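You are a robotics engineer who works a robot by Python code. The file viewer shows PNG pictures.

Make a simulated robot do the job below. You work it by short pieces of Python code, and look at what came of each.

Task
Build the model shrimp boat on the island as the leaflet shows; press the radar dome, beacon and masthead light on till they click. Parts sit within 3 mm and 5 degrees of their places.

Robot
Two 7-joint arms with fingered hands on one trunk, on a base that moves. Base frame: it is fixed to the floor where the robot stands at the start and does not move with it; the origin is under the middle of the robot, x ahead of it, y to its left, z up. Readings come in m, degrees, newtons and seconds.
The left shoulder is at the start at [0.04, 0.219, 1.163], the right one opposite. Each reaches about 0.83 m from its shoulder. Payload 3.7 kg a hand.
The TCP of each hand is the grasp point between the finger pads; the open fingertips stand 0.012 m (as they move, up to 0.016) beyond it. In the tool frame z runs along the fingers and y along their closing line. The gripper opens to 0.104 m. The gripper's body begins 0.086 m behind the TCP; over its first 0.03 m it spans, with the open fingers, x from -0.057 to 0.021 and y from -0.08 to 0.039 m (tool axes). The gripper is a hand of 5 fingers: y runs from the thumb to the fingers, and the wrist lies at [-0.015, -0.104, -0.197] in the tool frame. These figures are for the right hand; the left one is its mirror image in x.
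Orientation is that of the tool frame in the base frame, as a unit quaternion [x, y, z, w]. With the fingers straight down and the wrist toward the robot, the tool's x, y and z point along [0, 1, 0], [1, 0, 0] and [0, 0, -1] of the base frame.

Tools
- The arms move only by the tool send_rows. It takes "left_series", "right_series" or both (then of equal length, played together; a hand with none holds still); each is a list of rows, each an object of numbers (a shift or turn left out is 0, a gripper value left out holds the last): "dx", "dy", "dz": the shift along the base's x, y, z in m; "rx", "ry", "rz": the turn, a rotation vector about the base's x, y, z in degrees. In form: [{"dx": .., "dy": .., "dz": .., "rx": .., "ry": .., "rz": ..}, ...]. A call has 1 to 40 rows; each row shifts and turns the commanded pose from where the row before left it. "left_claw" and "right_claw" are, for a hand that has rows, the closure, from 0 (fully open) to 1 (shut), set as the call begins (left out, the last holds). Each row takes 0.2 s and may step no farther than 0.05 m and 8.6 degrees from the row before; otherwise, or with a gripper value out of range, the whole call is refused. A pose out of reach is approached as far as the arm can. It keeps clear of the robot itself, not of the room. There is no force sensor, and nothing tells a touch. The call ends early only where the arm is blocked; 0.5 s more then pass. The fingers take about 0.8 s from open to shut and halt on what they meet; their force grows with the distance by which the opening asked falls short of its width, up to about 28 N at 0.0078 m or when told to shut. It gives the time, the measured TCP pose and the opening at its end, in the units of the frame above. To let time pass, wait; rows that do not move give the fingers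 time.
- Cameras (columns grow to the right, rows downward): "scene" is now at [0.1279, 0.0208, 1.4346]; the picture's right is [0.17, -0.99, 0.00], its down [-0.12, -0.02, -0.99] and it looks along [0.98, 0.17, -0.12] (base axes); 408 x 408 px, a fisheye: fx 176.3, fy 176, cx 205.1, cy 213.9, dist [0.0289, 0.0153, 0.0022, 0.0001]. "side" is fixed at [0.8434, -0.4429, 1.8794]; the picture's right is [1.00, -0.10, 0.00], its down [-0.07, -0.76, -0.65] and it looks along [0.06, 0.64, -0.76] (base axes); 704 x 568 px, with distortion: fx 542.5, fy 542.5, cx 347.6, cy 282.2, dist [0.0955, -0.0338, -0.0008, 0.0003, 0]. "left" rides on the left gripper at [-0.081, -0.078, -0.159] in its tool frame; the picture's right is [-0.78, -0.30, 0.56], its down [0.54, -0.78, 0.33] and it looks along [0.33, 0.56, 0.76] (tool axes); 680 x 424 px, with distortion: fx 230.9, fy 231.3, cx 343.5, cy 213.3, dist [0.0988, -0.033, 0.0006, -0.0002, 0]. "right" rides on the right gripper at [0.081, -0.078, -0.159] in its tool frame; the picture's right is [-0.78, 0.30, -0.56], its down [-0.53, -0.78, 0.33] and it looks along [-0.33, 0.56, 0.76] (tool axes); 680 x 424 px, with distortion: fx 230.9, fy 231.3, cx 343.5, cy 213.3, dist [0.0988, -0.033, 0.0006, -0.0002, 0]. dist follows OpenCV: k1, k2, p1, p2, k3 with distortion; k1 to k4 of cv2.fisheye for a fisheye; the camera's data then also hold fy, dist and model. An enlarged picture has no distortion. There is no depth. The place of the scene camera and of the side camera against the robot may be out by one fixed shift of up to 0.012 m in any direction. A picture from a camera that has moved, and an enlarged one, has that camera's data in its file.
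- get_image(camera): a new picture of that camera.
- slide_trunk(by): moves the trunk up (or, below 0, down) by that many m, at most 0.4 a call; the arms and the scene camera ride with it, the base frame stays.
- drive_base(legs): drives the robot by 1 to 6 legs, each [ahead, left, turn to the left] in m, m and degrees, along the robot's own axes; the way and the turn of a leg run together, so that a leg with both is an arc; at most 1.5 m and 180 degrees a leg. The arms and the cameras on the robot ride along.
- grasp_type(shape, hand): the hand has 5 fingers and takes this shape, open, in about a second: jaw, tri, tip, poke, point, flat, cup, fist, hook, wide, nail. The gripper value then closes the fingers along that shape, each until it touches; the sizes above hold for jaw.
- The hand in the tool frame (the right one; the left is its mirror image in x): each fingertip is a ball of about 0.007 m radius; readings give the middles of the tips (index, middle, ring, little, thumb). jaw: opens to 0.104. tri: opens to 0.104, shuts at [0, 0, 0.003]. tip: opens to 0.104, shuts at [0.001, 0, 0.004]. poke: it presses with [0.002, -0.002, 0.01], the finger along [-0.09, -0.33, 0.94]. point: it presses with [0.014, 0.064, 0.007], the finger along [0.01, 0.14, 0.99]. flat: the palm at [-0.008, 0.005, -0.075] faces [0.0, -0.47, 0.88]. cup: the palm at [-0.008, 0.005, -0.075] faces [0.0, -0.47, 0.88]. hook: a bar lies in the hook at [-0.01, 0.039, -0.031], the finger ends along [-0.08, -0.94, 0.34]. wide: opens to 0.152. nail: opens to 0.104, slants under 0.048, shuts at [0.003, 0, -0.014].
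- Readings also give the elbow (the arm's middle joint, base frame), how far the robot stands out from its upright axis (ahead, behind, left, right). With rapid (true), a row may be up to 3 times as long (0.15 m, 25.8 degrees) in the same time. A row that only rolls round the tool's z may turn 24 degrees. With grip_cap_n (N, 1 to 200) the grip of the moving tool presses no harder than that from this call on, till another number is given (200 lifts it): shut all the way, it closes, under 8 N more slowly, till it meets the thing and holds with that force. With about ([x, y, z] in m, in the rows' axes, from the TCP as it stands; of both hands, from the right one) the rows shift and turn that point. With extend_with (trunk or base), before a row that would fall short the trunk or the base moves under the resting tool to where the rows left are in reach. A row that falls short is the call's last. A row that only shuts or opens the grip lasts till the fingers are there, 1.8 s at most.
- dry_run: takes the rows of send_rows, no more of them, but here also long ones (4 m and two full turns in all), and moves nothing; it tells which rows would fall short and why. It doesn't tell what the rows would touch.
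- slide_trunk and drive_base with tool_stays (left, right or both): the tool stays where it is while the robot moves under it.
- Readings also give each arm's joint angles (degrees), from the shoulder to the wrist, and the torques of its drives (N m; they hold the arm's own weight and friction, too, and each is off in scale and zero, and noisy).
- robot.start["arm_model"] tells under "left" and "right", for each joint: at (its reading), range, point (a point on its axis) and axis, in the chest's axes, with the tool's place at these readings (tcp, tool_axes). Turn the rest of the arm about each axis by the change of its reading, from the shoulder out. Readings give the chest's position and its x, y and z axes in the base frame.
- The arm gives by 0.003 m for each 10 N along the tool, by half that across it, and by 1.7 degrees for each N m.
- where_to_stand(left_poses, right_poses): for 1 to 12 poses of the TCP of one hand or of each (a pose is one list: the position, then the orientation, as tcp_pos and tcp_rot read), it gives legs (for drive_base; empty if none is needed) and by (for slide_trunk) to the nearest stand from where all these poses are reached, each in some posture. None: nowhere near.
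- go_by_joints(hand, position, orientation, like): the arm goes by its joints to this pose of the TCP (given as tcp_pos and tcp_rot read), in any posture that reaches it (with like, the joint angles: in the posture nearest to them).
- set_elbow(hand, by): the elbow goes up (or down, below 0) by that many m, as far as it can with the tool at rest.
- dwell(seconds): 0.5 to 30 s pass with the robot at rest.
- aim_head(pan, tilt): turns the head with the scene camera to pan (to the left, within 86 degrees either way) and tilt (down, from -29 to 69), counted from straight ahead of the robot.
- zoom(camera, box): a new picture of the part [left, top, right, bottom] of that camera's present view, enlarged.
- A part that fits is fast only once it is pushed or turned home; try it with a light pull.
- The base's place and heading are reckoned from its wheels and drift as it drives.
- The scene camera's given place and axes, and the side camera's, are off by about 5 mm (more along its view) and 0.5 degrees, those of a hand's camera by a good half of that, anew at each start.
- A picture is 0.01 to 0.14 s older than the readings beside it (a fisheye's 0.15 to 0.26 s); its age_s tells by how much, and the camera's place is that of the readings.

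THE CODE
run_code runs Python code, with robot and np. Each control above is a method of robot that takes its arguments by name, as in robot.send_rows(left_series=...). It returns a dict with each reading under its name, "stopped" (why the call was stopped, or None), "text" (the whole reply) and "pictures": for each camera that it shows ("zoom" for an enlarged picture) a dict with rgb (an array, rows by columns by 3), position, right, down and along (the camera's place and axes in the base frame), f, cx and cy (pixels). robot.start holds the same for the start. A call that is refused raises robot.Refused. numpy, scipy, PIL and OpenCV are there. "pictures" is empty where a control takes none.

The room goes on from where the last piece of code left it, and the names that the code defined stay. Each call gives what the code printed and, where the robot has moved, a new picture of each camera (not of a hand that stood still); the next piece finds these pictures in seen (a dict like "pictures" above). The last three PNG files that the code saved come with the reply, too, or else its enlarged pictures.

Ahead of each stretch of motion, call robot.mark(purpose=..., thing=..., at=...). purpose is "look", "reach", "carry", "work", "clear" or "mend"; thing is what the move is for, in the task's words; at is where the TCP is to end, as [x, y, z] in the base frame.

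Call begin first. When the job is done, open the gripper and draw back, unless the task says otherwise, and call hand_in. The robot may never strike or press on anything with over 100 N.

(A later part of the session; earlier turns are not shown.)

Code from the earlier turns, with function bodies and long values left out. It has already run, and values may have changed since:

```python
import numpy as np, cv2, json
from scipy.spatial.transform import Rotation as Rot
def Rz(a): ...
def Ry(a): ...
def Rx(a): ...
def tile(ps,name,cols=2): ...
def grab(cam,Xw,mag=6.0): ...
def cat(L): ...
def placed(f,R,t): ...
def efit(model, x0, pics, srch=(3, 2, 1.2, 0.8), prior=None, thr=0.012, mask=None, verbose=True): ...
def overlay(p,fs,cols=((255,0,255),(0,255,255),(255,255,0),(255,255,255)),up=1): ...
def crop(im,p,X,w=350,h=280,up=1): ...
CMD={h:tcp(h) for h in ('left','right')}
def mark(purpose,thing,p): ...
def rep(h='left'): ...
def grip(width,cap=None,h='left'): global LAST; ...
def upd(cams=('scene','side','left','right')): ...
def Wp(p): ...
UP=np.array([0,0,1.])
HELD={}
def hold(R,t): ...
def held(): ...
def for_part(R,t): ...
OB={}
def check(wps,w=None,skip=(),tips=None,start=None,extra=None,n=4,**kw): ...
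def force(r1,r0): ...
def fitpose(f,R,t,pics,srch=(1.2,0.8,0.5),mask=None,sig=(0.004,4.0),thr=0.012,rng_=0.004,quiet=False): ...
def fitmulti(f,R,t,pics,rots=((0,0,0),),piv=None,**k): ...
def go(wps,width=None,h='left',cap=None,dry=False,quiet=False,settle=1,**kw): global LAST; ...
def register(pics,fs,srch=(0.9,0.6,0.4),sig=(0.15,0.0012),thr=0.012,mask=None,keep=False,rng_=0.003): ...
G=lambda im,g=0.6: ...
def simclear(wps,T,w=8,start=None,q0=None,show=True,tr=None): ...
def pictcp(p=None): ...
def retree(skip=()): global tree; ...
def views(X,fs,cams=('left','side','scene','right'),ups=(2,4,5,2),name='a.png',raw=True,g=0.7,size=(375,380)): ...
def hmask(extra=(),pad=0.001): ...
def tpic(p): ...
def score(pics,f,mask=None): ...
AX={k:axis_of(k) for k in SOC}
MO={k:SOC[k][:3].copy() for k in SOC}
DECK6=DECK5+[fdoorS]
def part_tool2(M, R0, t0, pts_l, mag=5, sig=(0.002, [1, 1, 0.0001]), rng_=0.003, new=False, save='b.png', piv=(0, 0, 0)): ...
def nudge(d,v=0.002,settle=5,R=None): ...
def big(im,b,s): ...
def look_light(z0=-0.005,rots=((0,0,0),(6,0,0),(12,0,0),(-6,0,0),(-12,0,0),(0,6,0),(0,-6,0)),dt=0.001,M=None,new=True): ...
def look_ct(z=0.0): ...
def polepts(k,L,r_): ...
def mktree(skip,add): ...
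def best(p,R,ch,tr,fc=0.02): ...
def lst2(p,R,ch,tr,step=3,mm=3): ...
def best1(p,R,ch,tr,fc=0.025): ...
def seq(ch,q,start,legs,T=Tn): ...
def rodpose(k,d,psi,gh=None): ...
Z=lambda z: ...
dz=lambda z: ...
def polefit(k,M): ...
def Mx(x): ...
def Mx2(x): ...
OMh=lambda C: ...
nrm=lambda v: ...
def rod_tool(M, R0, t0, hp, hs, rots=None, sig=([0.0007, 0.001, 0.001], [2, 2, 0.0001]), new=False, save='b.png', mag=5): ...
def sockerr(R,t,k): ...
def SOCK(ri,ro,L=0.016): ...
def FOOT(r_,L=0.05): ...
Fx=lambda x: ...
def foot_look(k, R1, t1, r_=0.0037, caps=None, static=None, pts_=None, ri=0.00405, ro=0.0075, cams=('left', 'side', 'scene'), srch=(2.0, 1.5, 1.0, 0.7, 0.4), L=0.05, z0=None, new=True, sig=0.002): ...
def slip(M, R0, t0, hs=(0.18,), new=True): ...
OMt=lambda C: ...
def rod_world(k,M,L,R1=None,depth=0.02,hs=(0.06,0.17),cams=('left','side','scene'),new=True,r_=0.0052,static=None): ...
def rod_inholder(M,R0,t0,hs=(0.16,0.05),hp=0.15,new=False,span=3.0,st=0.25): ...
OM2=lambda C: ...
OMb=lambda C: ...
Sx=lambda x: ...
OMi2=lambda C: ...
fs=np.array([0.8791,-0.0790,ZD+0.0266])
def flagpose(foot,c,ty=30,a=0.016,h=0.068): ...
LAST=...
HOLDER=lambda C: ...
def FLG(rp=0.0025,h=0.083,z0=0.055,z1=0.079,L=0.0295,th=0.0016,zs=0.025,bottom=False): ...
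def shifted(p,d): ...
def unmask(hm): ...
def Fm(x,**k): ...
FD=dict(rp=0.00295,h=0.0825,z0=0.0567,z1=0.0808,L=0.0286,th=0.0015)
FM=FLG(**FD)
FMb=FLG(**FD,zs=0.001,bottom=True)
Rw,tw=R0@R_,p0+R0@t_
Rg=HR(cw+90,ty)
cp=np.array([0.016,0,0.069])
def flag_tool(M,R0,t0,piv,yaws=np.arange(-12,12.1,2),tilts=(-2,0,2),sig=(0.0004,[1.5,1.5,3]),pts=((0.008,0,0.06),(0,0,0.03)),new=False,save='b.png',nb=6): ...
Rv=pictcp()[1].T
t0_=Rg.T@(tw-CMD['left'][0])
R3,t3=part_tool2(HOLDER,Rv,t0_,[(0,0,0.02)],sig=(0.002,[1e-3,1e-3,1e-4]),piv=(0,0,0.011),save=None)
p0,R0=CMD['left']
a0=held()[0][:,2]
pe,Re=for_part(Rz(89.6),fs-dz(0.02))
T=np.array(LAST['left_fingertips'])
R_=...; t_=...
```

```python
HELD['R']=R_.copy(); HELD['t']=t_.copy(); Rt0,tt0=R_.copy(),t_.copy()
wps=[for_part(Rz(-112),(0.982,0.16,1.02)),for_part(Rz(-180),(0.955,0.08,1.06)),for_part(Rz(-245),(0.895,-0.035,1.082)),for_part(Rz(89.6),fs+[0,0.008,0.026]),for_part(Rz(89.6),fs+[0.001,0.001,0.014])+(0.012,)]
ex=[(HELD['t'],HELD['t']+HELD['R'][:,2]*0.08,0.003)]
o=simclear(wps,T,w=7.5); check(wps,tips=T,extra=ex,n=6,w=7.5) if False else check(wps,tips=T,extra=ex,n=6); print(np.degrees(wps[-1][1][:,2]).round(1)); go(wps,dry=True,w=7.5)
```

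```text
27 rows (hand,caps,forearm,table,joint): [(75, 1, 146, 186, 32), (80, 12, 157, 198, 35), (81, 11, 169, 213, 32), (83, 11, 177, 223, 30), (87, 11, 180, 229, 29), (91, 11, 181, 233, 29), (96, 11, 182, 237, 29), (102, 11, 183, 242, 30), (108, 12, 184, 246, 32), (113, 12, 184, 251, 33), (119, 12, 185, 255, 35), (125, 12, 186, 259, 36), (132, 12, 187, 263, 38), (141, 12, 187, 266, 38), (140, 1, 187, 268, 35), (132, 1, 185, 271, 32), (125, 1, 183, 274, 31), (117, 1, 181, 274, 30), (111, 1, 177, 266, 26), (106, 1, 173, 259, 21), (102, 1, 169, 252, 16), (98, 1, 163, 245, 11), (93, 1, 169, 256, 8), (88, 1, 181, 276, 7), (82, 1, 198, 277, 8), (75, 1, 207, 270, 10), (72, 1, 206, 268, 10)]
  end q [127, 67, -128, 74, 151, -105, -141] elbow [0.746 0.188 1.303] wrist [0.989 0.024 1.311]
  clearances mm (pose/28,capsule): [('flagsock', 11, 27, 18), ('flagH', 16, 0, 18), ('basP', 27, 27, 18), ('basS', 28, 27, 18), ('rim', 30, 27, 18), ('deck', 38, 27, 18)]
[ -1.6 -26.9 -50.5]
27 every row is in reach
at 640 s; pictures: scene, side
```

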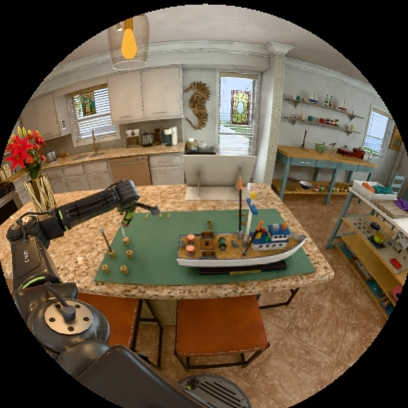

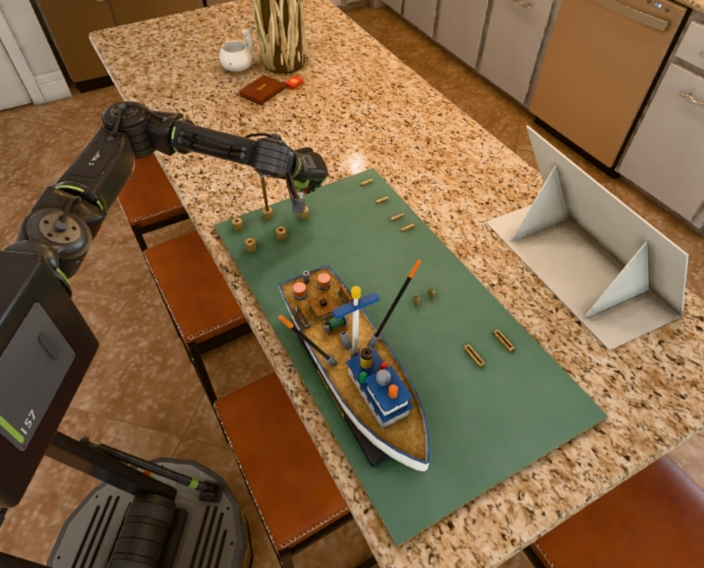

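```python
go(wps,w=7.5,settle=3); LAST=robot.dwell(seconds=0.5); rep(); print(LAST['left_fingertips'])
R_,t_=flag_tool(FMb,Rt0,tt0,(0.016,0,0.069),yaws=(-1.5,0,1.5),tilts=(-2,-1,0,1,2),sig=(0.0004,[1.5,1.5,2]),new=True,pts=((0.008,0,0.06),(0,0,0.02)))
pc,Rc_=pictcp(); print('hand-cmd',(1000*(pc-CMD['left'][0])).round(1))
ps=views(fs+dz(0.012),[placed(FMb,Rc_@R_,pc+Rc_@t_),lambda C:cat([g(C) for g in DECK6])],cams=('left','side','scene'),ups=(2,4,5),size=(490,420))
```

```text
t 645.9 stopped None | tcp [ 0.8755 -0.0625  1.1354] err mm [-2.3 -1.1 -1.4] deg [0.18 0.23 0.3 ] | w 0.0001 | q [84, 68, -65, 75, 134, -115, -126] elbow [0.757 0.183 1.218] chest z 1.2175
t 646.4 stopped None | tcp [ 0.8757 -0.0623  1.1355] err mm [-2.1 -1.  -1.3] deg [0.18 0.23 0.3 ] | w 0.0001 | q [84, 68, -65, 75, 134, -115, -126] elbow [0.757 0.183 1.218] chest z 1.2175
[[-0.0086, 0.0053, 0.0042], [0.0076, 0.0075, 0.0033], [0.0245, -0.0062, -0.0614], [0.0374, -0.0073, -0.0648], [0.0, -0.0079, 0.0022]]
   [(142, [-19.4, -7.7, 70.5], [-1.7, -0.6, -0.6]), (142, [-19.4, -7.7, 70.5], [-1.7, -0.6, -0.6]), (142, [-19.4, -7.7, 70.5], [-1.7, -0.6, -0.6]), (142, [-19.4, -7.7, 70.5], [-1.7, -0.6, -0.6])]
  tips in flag frame [[21.5, 8.9, 64.3], [7.7, 9.4, 73.0], [15.8, -5.2, 69.0]]
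hand-cmd [-1.2  0.  -1.1]
at 646 s; pictures: scene, left, side, b.png, a.png
```

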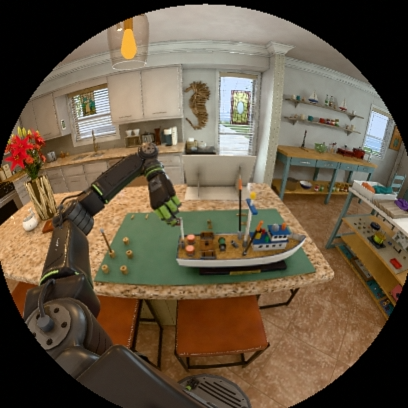

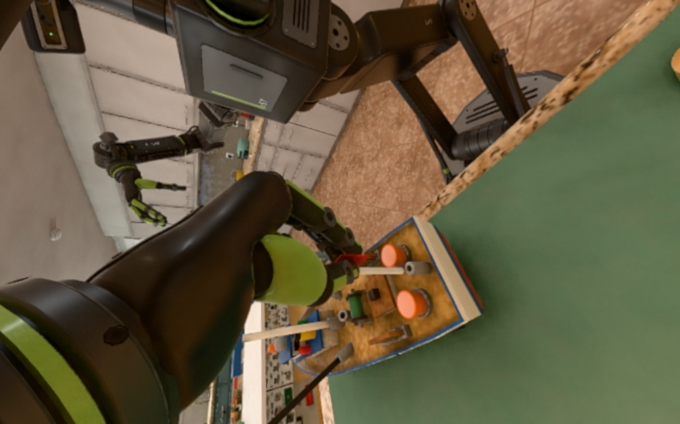

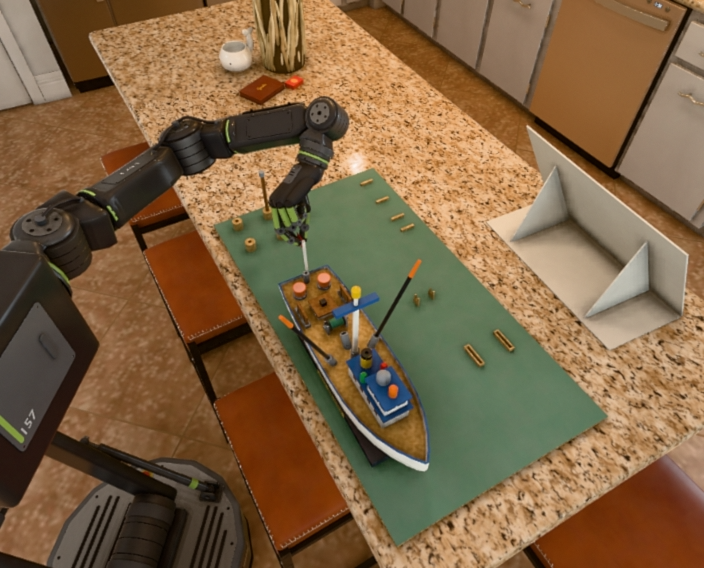

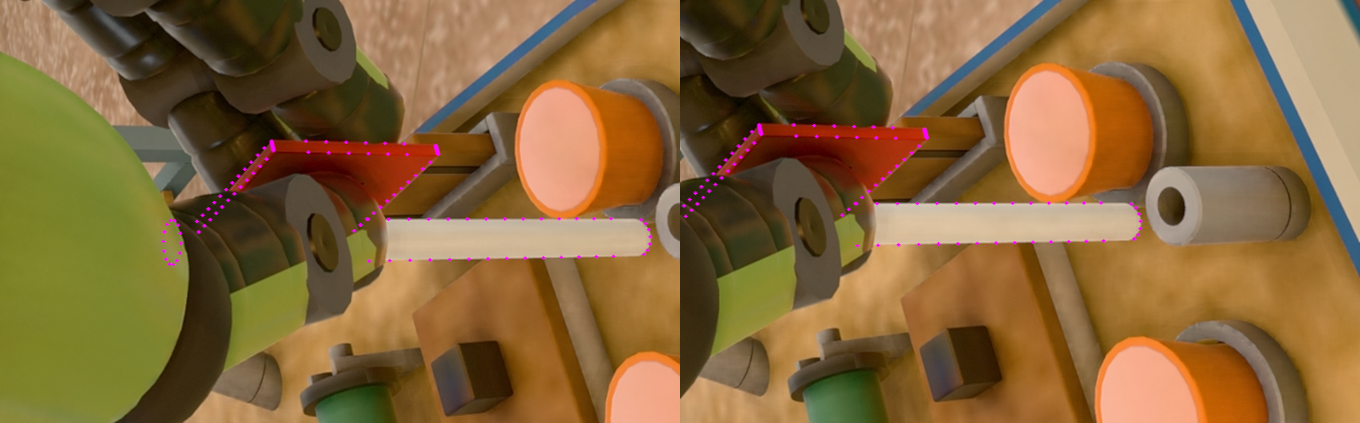

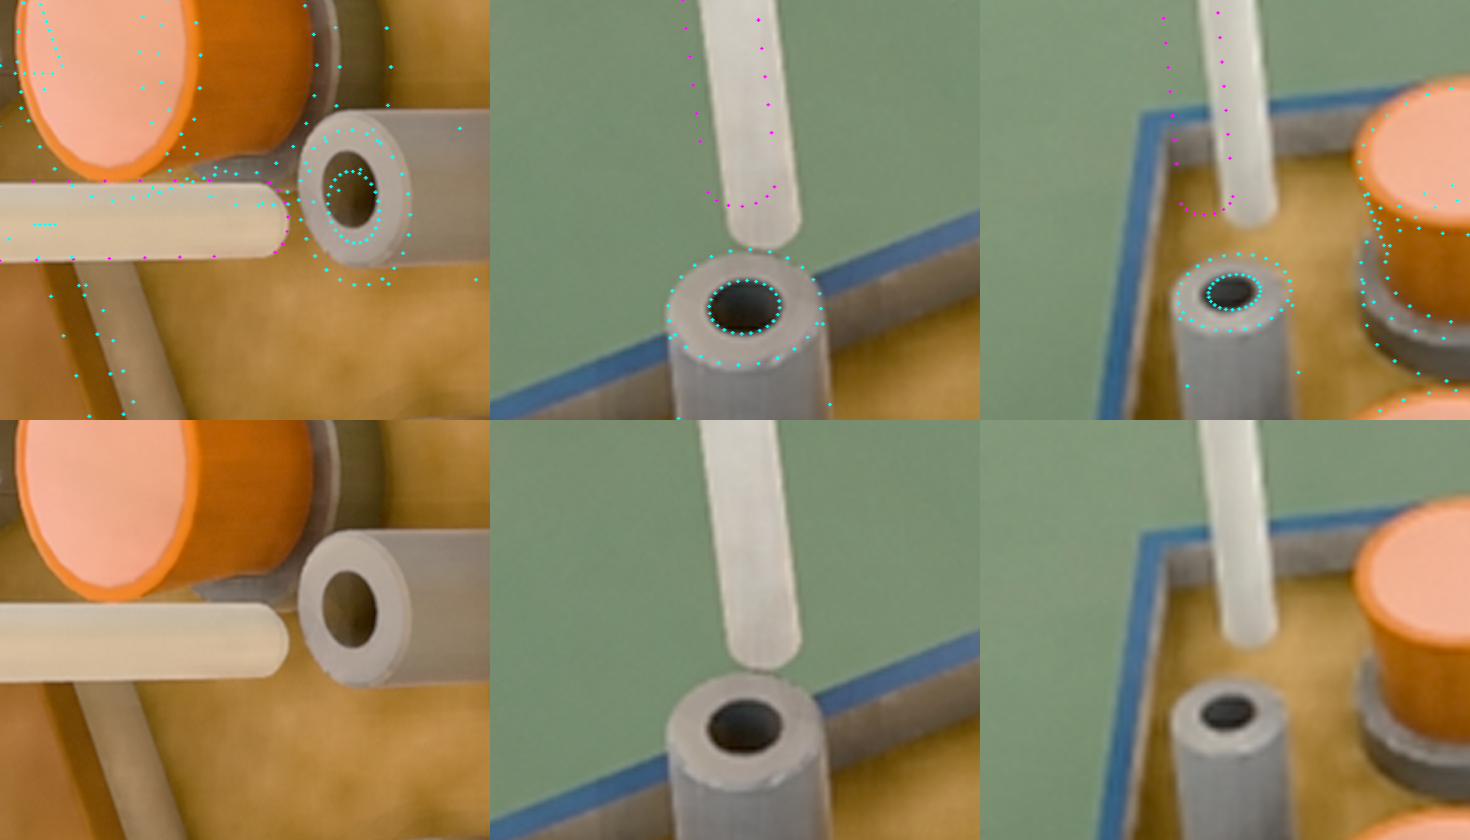

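```python
LAST=robot.set_elbow(hand='left',by=0.06); rep(); print(LAST['stopped']); LAST=robot.dwell(seconds=0.5)
MO['flag']=fs.copy(); AX['flag']=UP.copy(); capsF=[((0,0,0.002),(0,0,0.085),0.0045),((0.012,0,0.068),(0.02,0,0.068),0.016)]; ptsF=[(0.878,-0.11,1.04),(0.878,-0.2,1.04)]
def flag_look(R1,t1,new=True,z0=None,rng=0.005,sig=0.003,full=True):
    if new: upd()
    mo=MO['flag']; hm=hmask(); mb=hmask(extra=[(t1+R1@np.array(a_),t1+R1@np.array(b_),r__) for a_,b_,r__ in capsF]); SK=SOCK(0.003,0.0064); S0=placed(SK,np.eye(3),mo); ps=[]; pu=[]; offs=[]
    for c in ('left','side','scene'):
        p=grab(c,mo+dz(0.012),6); p2=grab(c,t1+R1@np.array([0.012,0,0.06]),6)
        if c!='side': register([p]+[grab(c,np.array(P),3 if c=='left' else 6) for P in ptsF],DECK6,mask=mb)
        q=Wp(p); x=efit(lambda x:placed(SK,np.eye(3),mo+x[0]*q['right']+x[1]*q['down']),np.zeros(2),[p],srch=(0.8,0.5,0.35),mask=mb,prior=[0.0005]*2,thr=0.008,verbose=False)
        d=x[0]*q['right']+x[1]*q['down']; offs.append((1000*x).round(2).tolist()); ps.append(shifted(p,d)); pu.append(shifted(p2,d))
    M=FLG(**FD,zs=z0 or 0.001,bottom=z0 is None); m2=unmask(hm); piv=np.array([0,0,0.02]); Mp=placed(M,np.eye(3),-piv)
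    R,t=fitpose(Mp,R1,t1+R1@piv,ps+pu,mask=m2,sig=(sig,[1.5,1.5,1.5]),rng_=rng,srch=(1.2,0.8,0.5,0.35)); t=t-R@piv
    print('  socket offsets',offs); e=sockerr(R,t,'flag')
    tile([G(crop(overlay(p,[placed(M,R,t),S0],up=u),p,mo+dz(0.008),490,380,u),0.75) for p,u in zip(ps,(2,4,6))]+[G(crop(overlay(p,[placed(M,R,t)],up=u),p,t+R@np.array([0.012,0,0.066]),490,380,u),0.75) for p,u in zip(pu,(1,3,4))],'a.png',3); return R,t,e
upd(); pc,Rc_=pictcp(); R2,t2,e=flag_look(Rc_@R_,pc+Rc_@t_+[0.001,-0.003,-0.001],new=False)
```

```text
t 648.0 stopped None | tcp [ 0.8758 -0.0624  1.1353] err mm [-2.1 -1.1 -1.5] deg [0.18 0.23 0.3 ] | w 0.0001 | q [116, 69, -112, 75, 146, -106, -136] elbow [0.75  0.189 1.28 ] chest z 1.2189
None
  reg ('left', 225) inl 1728/2066 things seemed off by [-1.6 -0.3 -0.6] rot [-0.11  0.05  0.11]
  reg ('scene', 225) inl 2165/2523 things seemed off by [-0.3  1.   0.3] rot [-0.1   0.08  0.02]
  fit: [('left_', 62, 63, 0.08), ('side_', 73, 83, 0.12), ('scene_', 58, 62, 0.14), ('left_', 71, 72, 0.08), ('side_', 78, 83, 0.11), ('scene_', 58, 63, 0.15)]
  pose [ 0.8805 -0.0804  1.0814] moved [-0.7 -0.4 -1.6] [0.78 0.28 2.18] | yaw 91.50 up [-1.02 -1.64]
  socket offsets [[0.12, 0.09], [0.02, 0.17], [0.09, 0.19]]
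  foot in socket frame mm [ 1.73 -0.83 10.27] rod tilt deg [-1.02 -1.64]
at 649 s; pictures: scene, side, a.png
```

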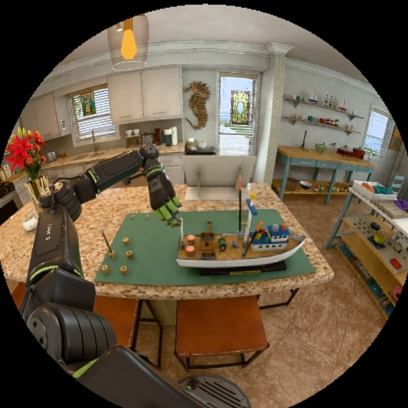

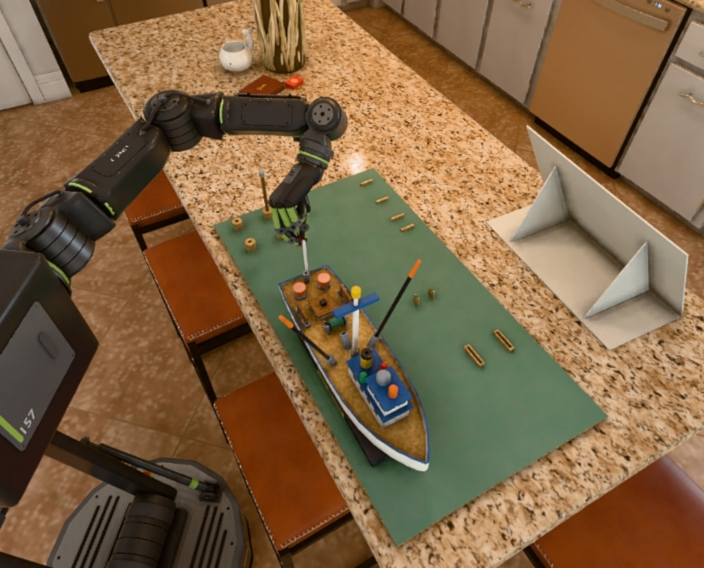

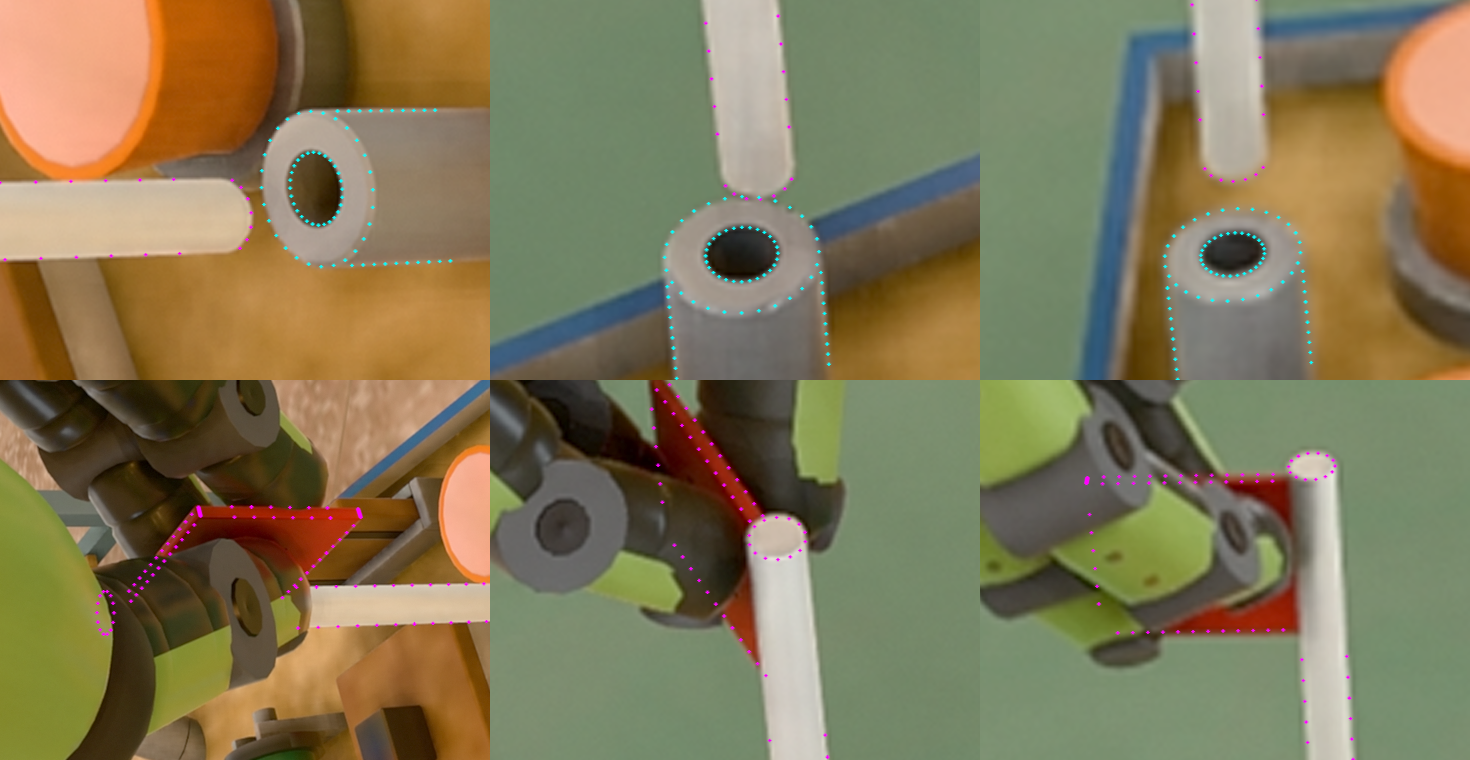

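```python
hold(R2,t2); pa,Ra=for_part(Rz(89.6),fs+dz(0.0065)); pb,Rb=for_part(Rz(89.6),fs+dz(0.003))
go([(pa,Ra,0.003),(pb,Rb,0.002)],w=1.5,settle=3); LAST=robot.dwell(seconds=0.5)
R2,t2,e=flag_look(*held(),rng=0.003)
```

```text
t 650.4 stopped None | tcp [ 0.8762 -0.0597  1.1263] err mm [-1.9 -1.4 -2.8] deg [0.41 0.17 0.24] | w 0.0001 | q [114, 69, -111, 74, 146, -107, -140] elbow [0.753 0.187 1.275] chest z 1.2189
  reg ('left', 226) inl 1514/1878 things seemed off by [-0.8 -1.2  0.1] rot [-0.09  0.12  0.03]
  reg ('scene', 226) inl 2092/2468 things seemed off by [-0.3  0.8  0.4] rot [-0.08  0.09  0.02]
  fit: [('left_', 67, 70, 0.09), ('side_', 81, 90, 0.11), ('scene_', 60, 64, 0.18), ('left_', 68, 71, 0.07), ('side_', 81, 90, 0.12), ('scene_', 61, 64, 0.19)]
  pose [ 0.8787 -0.0792  1.0736] moved [-0.4 -0.2 -0.5] [ 0.29 -0.15  0.01] | yaw 89.61 up [-0.15 -0.29]
  socket offsets [[0.22, -0.03], [-0.0, 0.33], [0.1, 0.36]]
  foot in socket frame mm [-0.39 -0.13  2.54] rod tilt deg [-0.15 -0.29]
at 651 s; pictures: scene, left, side, a.png
```

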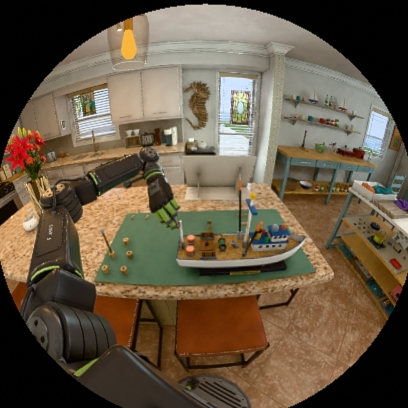

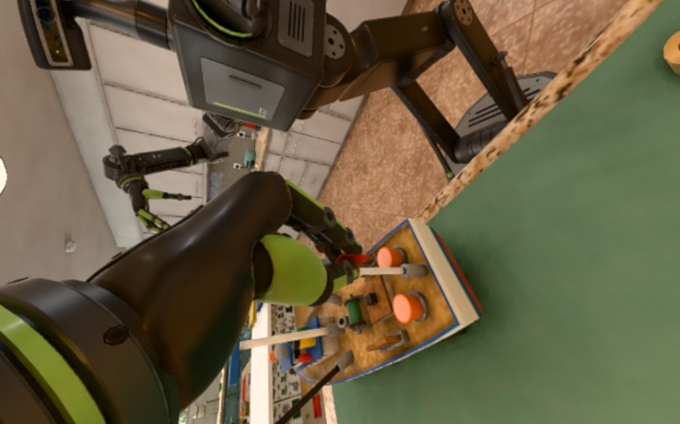

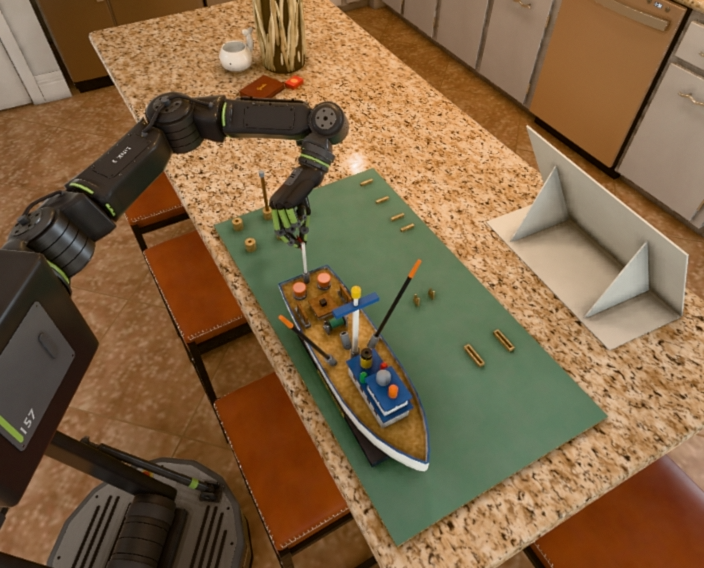

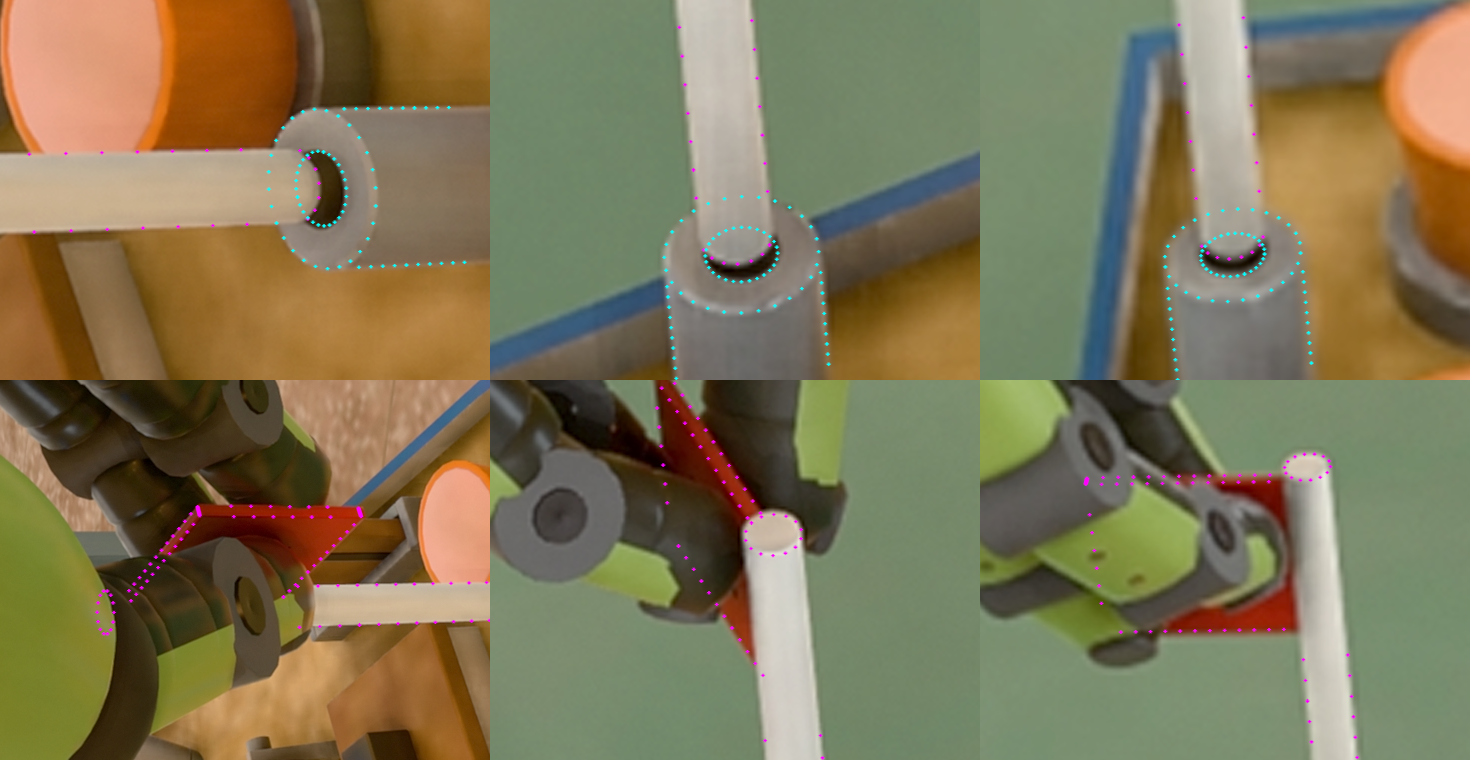

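```python
hold(R2,t2); r_h=LAST; p0,Rh=CMD['left']
go([(p0+[0.0003,0.0001,-0.001],Rh,0.001),(p0+[0.0003,0.0001,-0.0075],Rh,0.0016)],settle=3); force(LAST,r_h); print(LAST['left_fingertips'])
R2,t2,e=flag_look(*held(),rng=0.003,z0=0.008)
```

```text
t 653.2 stopped None | tcp [ 0.8772 -0.0587  1.1201] err mm [-1.2 -0.5 -1.5] deg [0.25 0.19 0.24] | w 0.0001 | q [113, 69, -111, 74, 146, -107, -140] elbow [0.752 0.19  1.27 ] chest z 1.2189
  dtorque [-0.84  0.07  0.02  0.08 -0.08  0.04 -0.02] force on hand ~ [0.1 0.4 1.4]
[[-0.0086, 0.0053, 0.0042], [0.0085, 0.0064, 0.0028], [0.0245, -0.0062, -0.0614], [0.0374, -0.0073, -0.0648], [0.0007, -0.0084, 0.0033]]
  reg ('left', 227) inl 1445/1796 things seemed off by [-1.3 -0.8  1.1] rot [-0.21  0.13  0.02]
  reg ('scene', 227) inl 2071/2462 things seemed off by [-0.3  0.9  0.4] rot [-0.05  0.09  0.01]
  fit: [('left_', 50, 51, 0.1), ('side_', 52, 75, 0.12), ('scene_', 26, 47, 0.53), ('left_', 45, 46, 0.09), ('side_', 52, 74, 0.11), ('scene_', 28, 50, 0.55)]
  pose [ 0.879  -0.0811  1.0705] moved [ 0.  -1.9  4.3] [-1.57 -1.17 -3.33] | yaw 86.27 up [-1.29  1.32]
  socket offsets [[0.45, -0.05], [-0.07, -0.09], [0.1, 0.71]]
  foot in socket frame mm [ 0.35 -2.54 -0.62] rod tilt deg [-1.29  1.32]
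at 653 s; pictures: scene, left, side, a.png
```

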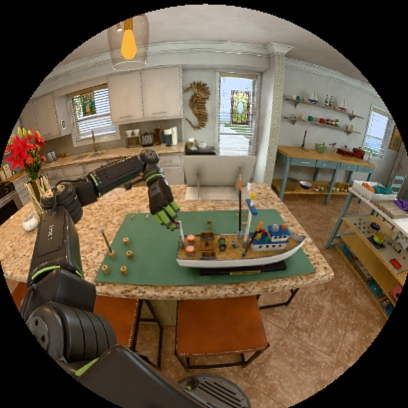

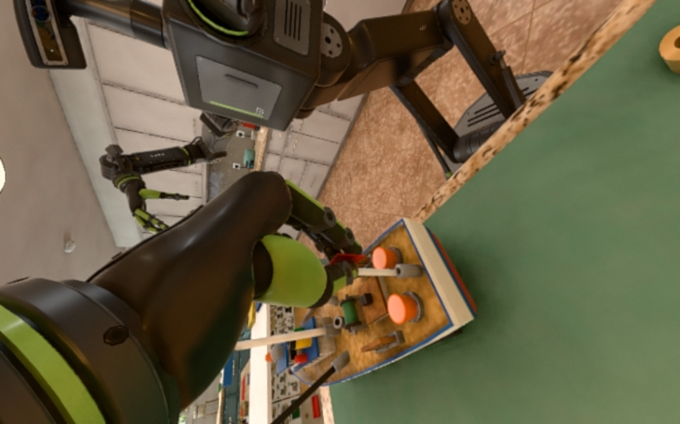

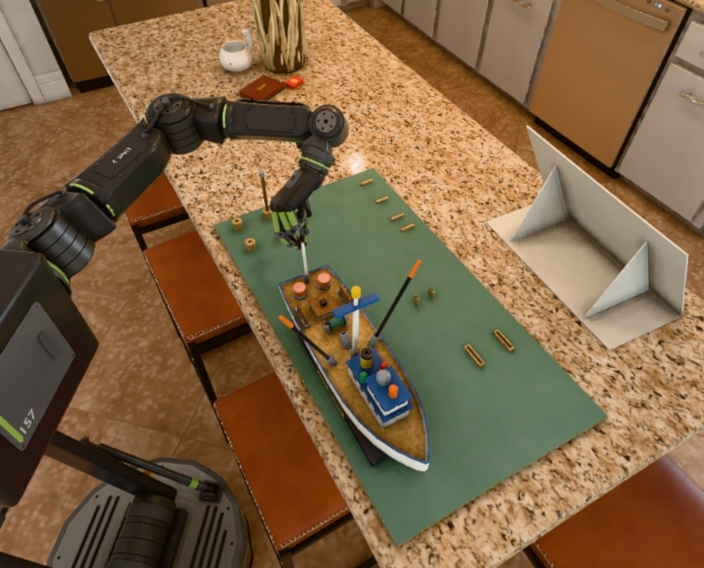

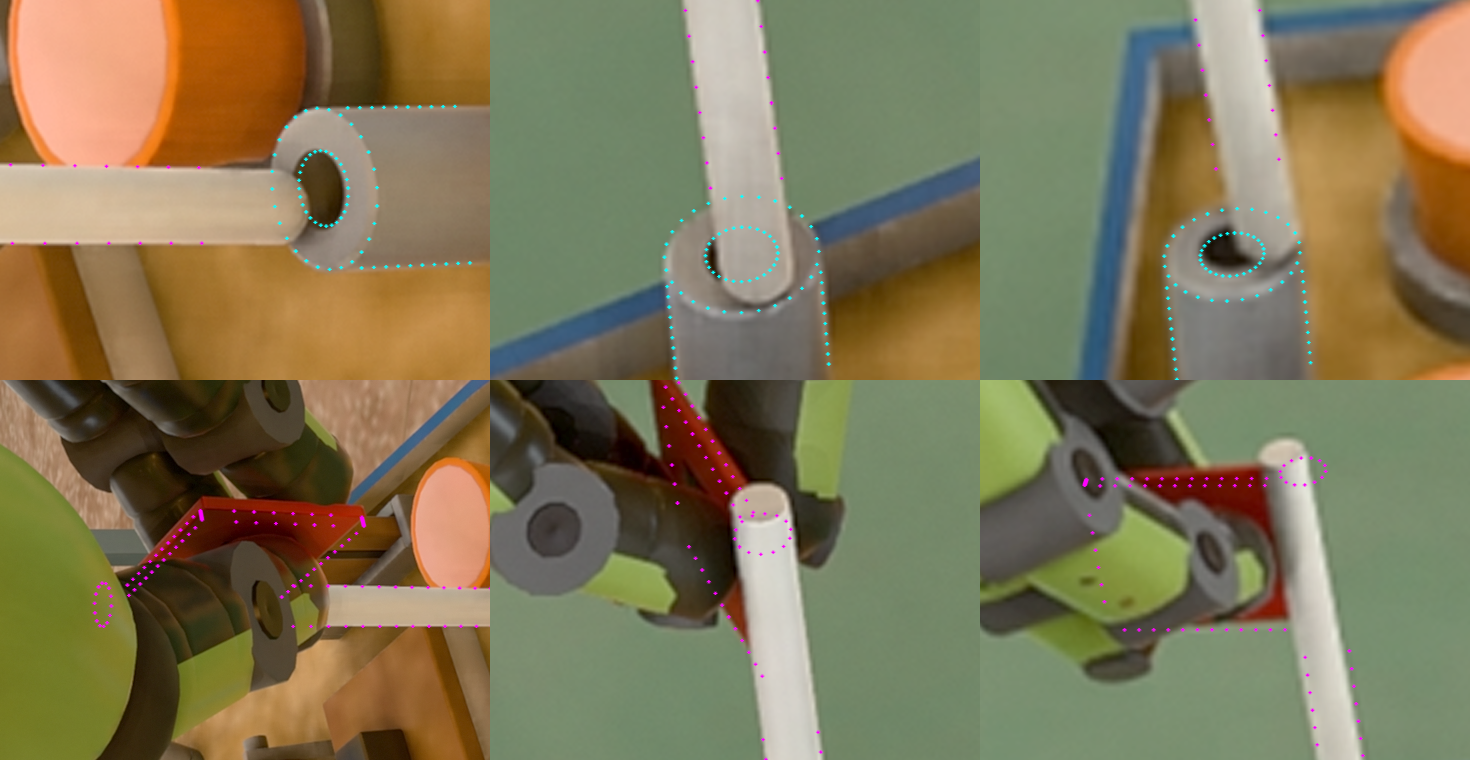

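```python
p0,Rh=CMD['left']; mark('mend','flag',p0+dz(0.007)); go([(p0+[0,0.001,0.007],Rh,0.003)],settle=2); LAST=robot.dwell(seconds=0.5); print(LAST['left_fingertips'])
def flag_look(R1,t1,new=True,z0=None,rng=0.003,sig=0.003,rots=((0,0,0),),piv=(0.016,0,0.069)):
    if new: upd()
    mo=MO['flag']; hm=hmask(); mb=hmask(extra=[(t1+R1@np.array(a_),t1+R1@np.array(b_),r__) for a_,b_,r__ in capsF]); SK=SOCK(0.003,0.0064); S0=placed(SK,np.eye(3),mo); ps=[]; pu=[]; offs=[]
    for c in ('left','side','scene'):
        p=grab(c,mo+dz(0.012),6); p2=grab(c,t1+R1@np.array([0.012,0,0.06]),6)
        if c!='side': register([p]+[grab(c,np.array(P),3 if c=='left' else 6) for P in ptsF],DECK6,mask=mb)
        q=Wp(p); x=efit(lambda x:placed(SK,np.eye(3),mo+x[0]*q['right']+x[1]*q['down']),np.zeros(2),[p],srch=(0.8,0.5,0.35),mask=mb,prior=[0.0005]*2,thr=0.008,verbose=False)
        d=x[0]*q['right']+x[1]*q['down']; offs.append((1000*x).round(2).tolist()); ps.append(shifted(p,d)); pu.append(shifted(p2,d))
    M=FLG(**FD,zs=z0 or 0.001,bottom=z0 is None); m2=unmask(hm); piv=np.array(piv); Mp=placed(M,np.eye(3),-piv)
    R,t=fitmulti(Mp,R1,t1+R1@piv,ps+pu,rots=rots,mask=m2,sig=(sig,[1.5,1.5,1.5]),rng_=rng,srch=(1.2,0.8,0.5,0.35)); t=t-R@piv
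    print('  socket offsets',offs); e=sockerr(R,t,'flag')
    tile([G(crop(overlay(p,[placed(M,R,t),S0],up=u),p,mo+dz(0.008),490,380,u),0.75) for p,u in zip(ps,(2,4,6))]+[G(crop(overlay(p,[placed(M,R,t)],up=u),p,t+R@np.array([0.012,0,0.066]),490,380,u),0.75) for p,u in zip(pu,(1,3,4))],'a.png',3); return R,t,e
R1,t1=held(); R2,t2,e=flag_look(R1,t1+dz(0.003),rots=[(a,b,0) for a in (0,-2,-4,-6) for b in (0,-2)],rng=0.004)
```

```text
t 654.7 stopped None | tcp [ 0.8765 -0.0575  1.1268] err mm [-1.9 -0.3 -1.8] deg [0.25 0.19 0.24] | w 0.0001 | q [114, 69, -110, 73, 146, -108, -140] elbow [0.754 0.191 1.273] chest z 1.2189
[[-0.0087, 0.0039, 0.0051], [0.0086, 0.0062, 0.0048], [0.0245, -0.0062, -0.0614], [0.0374, -0.0073, -0.0648], [0.0007, -0.0084, 0.0033]]
  reg ('left', 228) inl 1574/1933 things seemed off by [-2.2 -1.3  0.3] rot [-0.15  0.08  0.1 ]
  reg ('scene', 228) inl 2123/2487 things seemed off by [-0.3  0.9  0.4] rot [-0.06  0.11  0.02]
  scores [177.66, 321.01, 338.09, 338.91, 337.97, 338.95, 247.7, 251.0]
  fit: [('left_', 62, 62, 0.07), ('side_', 84, 92, 0.11), ('scene_', 56, 62, 0.12), ('left_', 69, 70, 0.06), ('side_', 87, 93, 0.1), ('scene_', 53, 62, 0.16)]
  pose [ 0.8797 -0.0611  1.1261] moved [0. 0. 0.] [-0.   -0.01 -0.04] | yaw 88.00 up [-2.51  2.9 ]
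  socket offsets [[0.24, 0.07], [0.03, 0.19], [0.09, 0.21]]
  foot in socket frame mm [ 3.06 -1.53  6.91] rod tilt deg [-2.51  2.9 ]
at 655 s; pictures: scene, left, side, a.png
```

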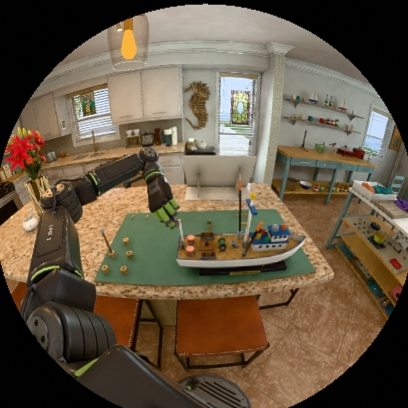

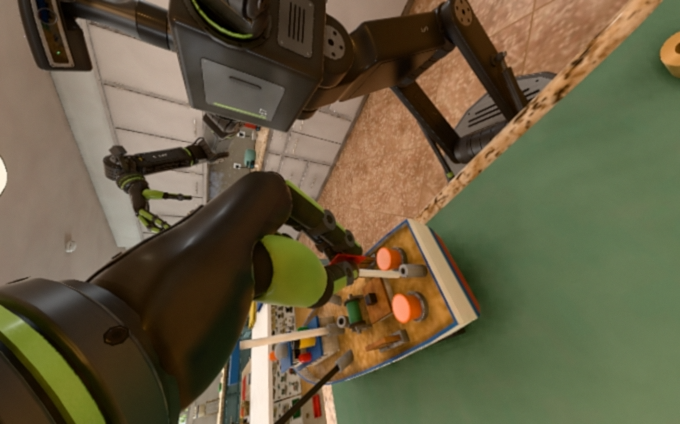

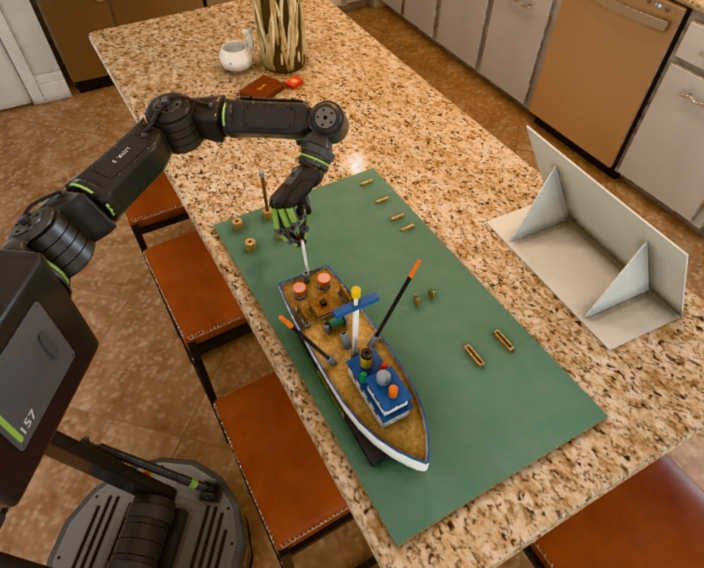

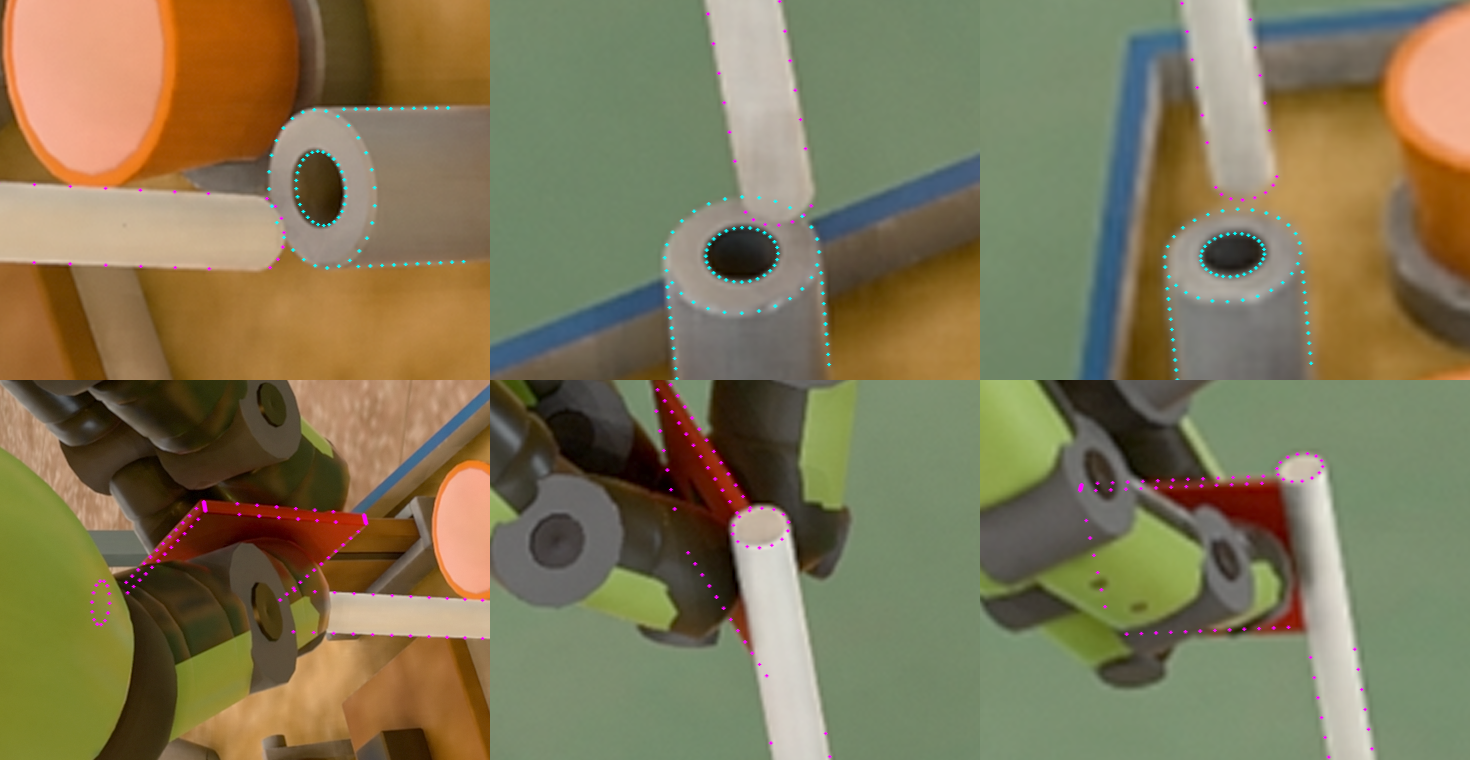

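```python
hold(R2,t2); pa,Ra=for_part(Rz(89.6),fs+[0,0.0002,0.005]); pb,Rb=for_part(Rz(89.6),fs+[0,0.0002,0.0022]); mark('carry','flag',pb-dz(0.022))
go([(pa,Ra,0.003),(pb,Rb,0.0015)],w=1.8,settle=2); LAST=robot.dwell(seconds=0.5); print(LAST['left_fingertips'])
R2,t2,e=flag_look(*held(),rots=[(0,0,0),(0,-1.5,0)])
```

```text
t 657.1 stopped None | tcp [ 0.875  -0.0596  1.1224] err mm [-2.9 -0.5 -2.7] deg [-0.15  0.09  0.11] | w 0.0001 | q [115, 67, -114, 72, 148, -108, -138] elbow [0.756 0.182 1.28 ] chest z 1.2186
[[-0.0087, 0.0039, 0.0051], [0.0086, 0.0062, 0.0048], [0.0245, -0.0062, -0.0614], [0.0374, -0.0073, -0.0648], [0.0007, -0.0084, 0.0033]]
  reg ('left', 229) inl 1532/1860 things seemed off by [-2.2 -0.5  0.4] rot [-0.12  0.07  0.07]
  reg ('scene', 229) inl 2074/2455 things seemed off by [-0.2  0.9  0.3] rot [-0.12  0.09 -0.  ]
  scores [326.6, 271.76]
  fit: [('left_', 63, 67, 0.09), ('side_', 88, 94, 0.11), ('scene_', 55, 61, 0.14), ('left_', 60, 72, 0.07), ('side_', 89, 94, 0.11), ('scene_', 58, 61, 0.19)]
  pose [ 0.8786 -0.0634  1.1226] moved [ 0.  0. -0.] [-0.01 -0.01 -0.02] | yaw 89.11 up [-0.36  0.04]
  socket offsets [[0.48, -0.04], [-0.04, 0.46], [0.32, 0.61]]
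  foot in socket frame mm [-0.31 -0.47  2.49] rod tilt deg [-0.36  0.04]
at 658 s; pictures: scene, left, side, a.png
```

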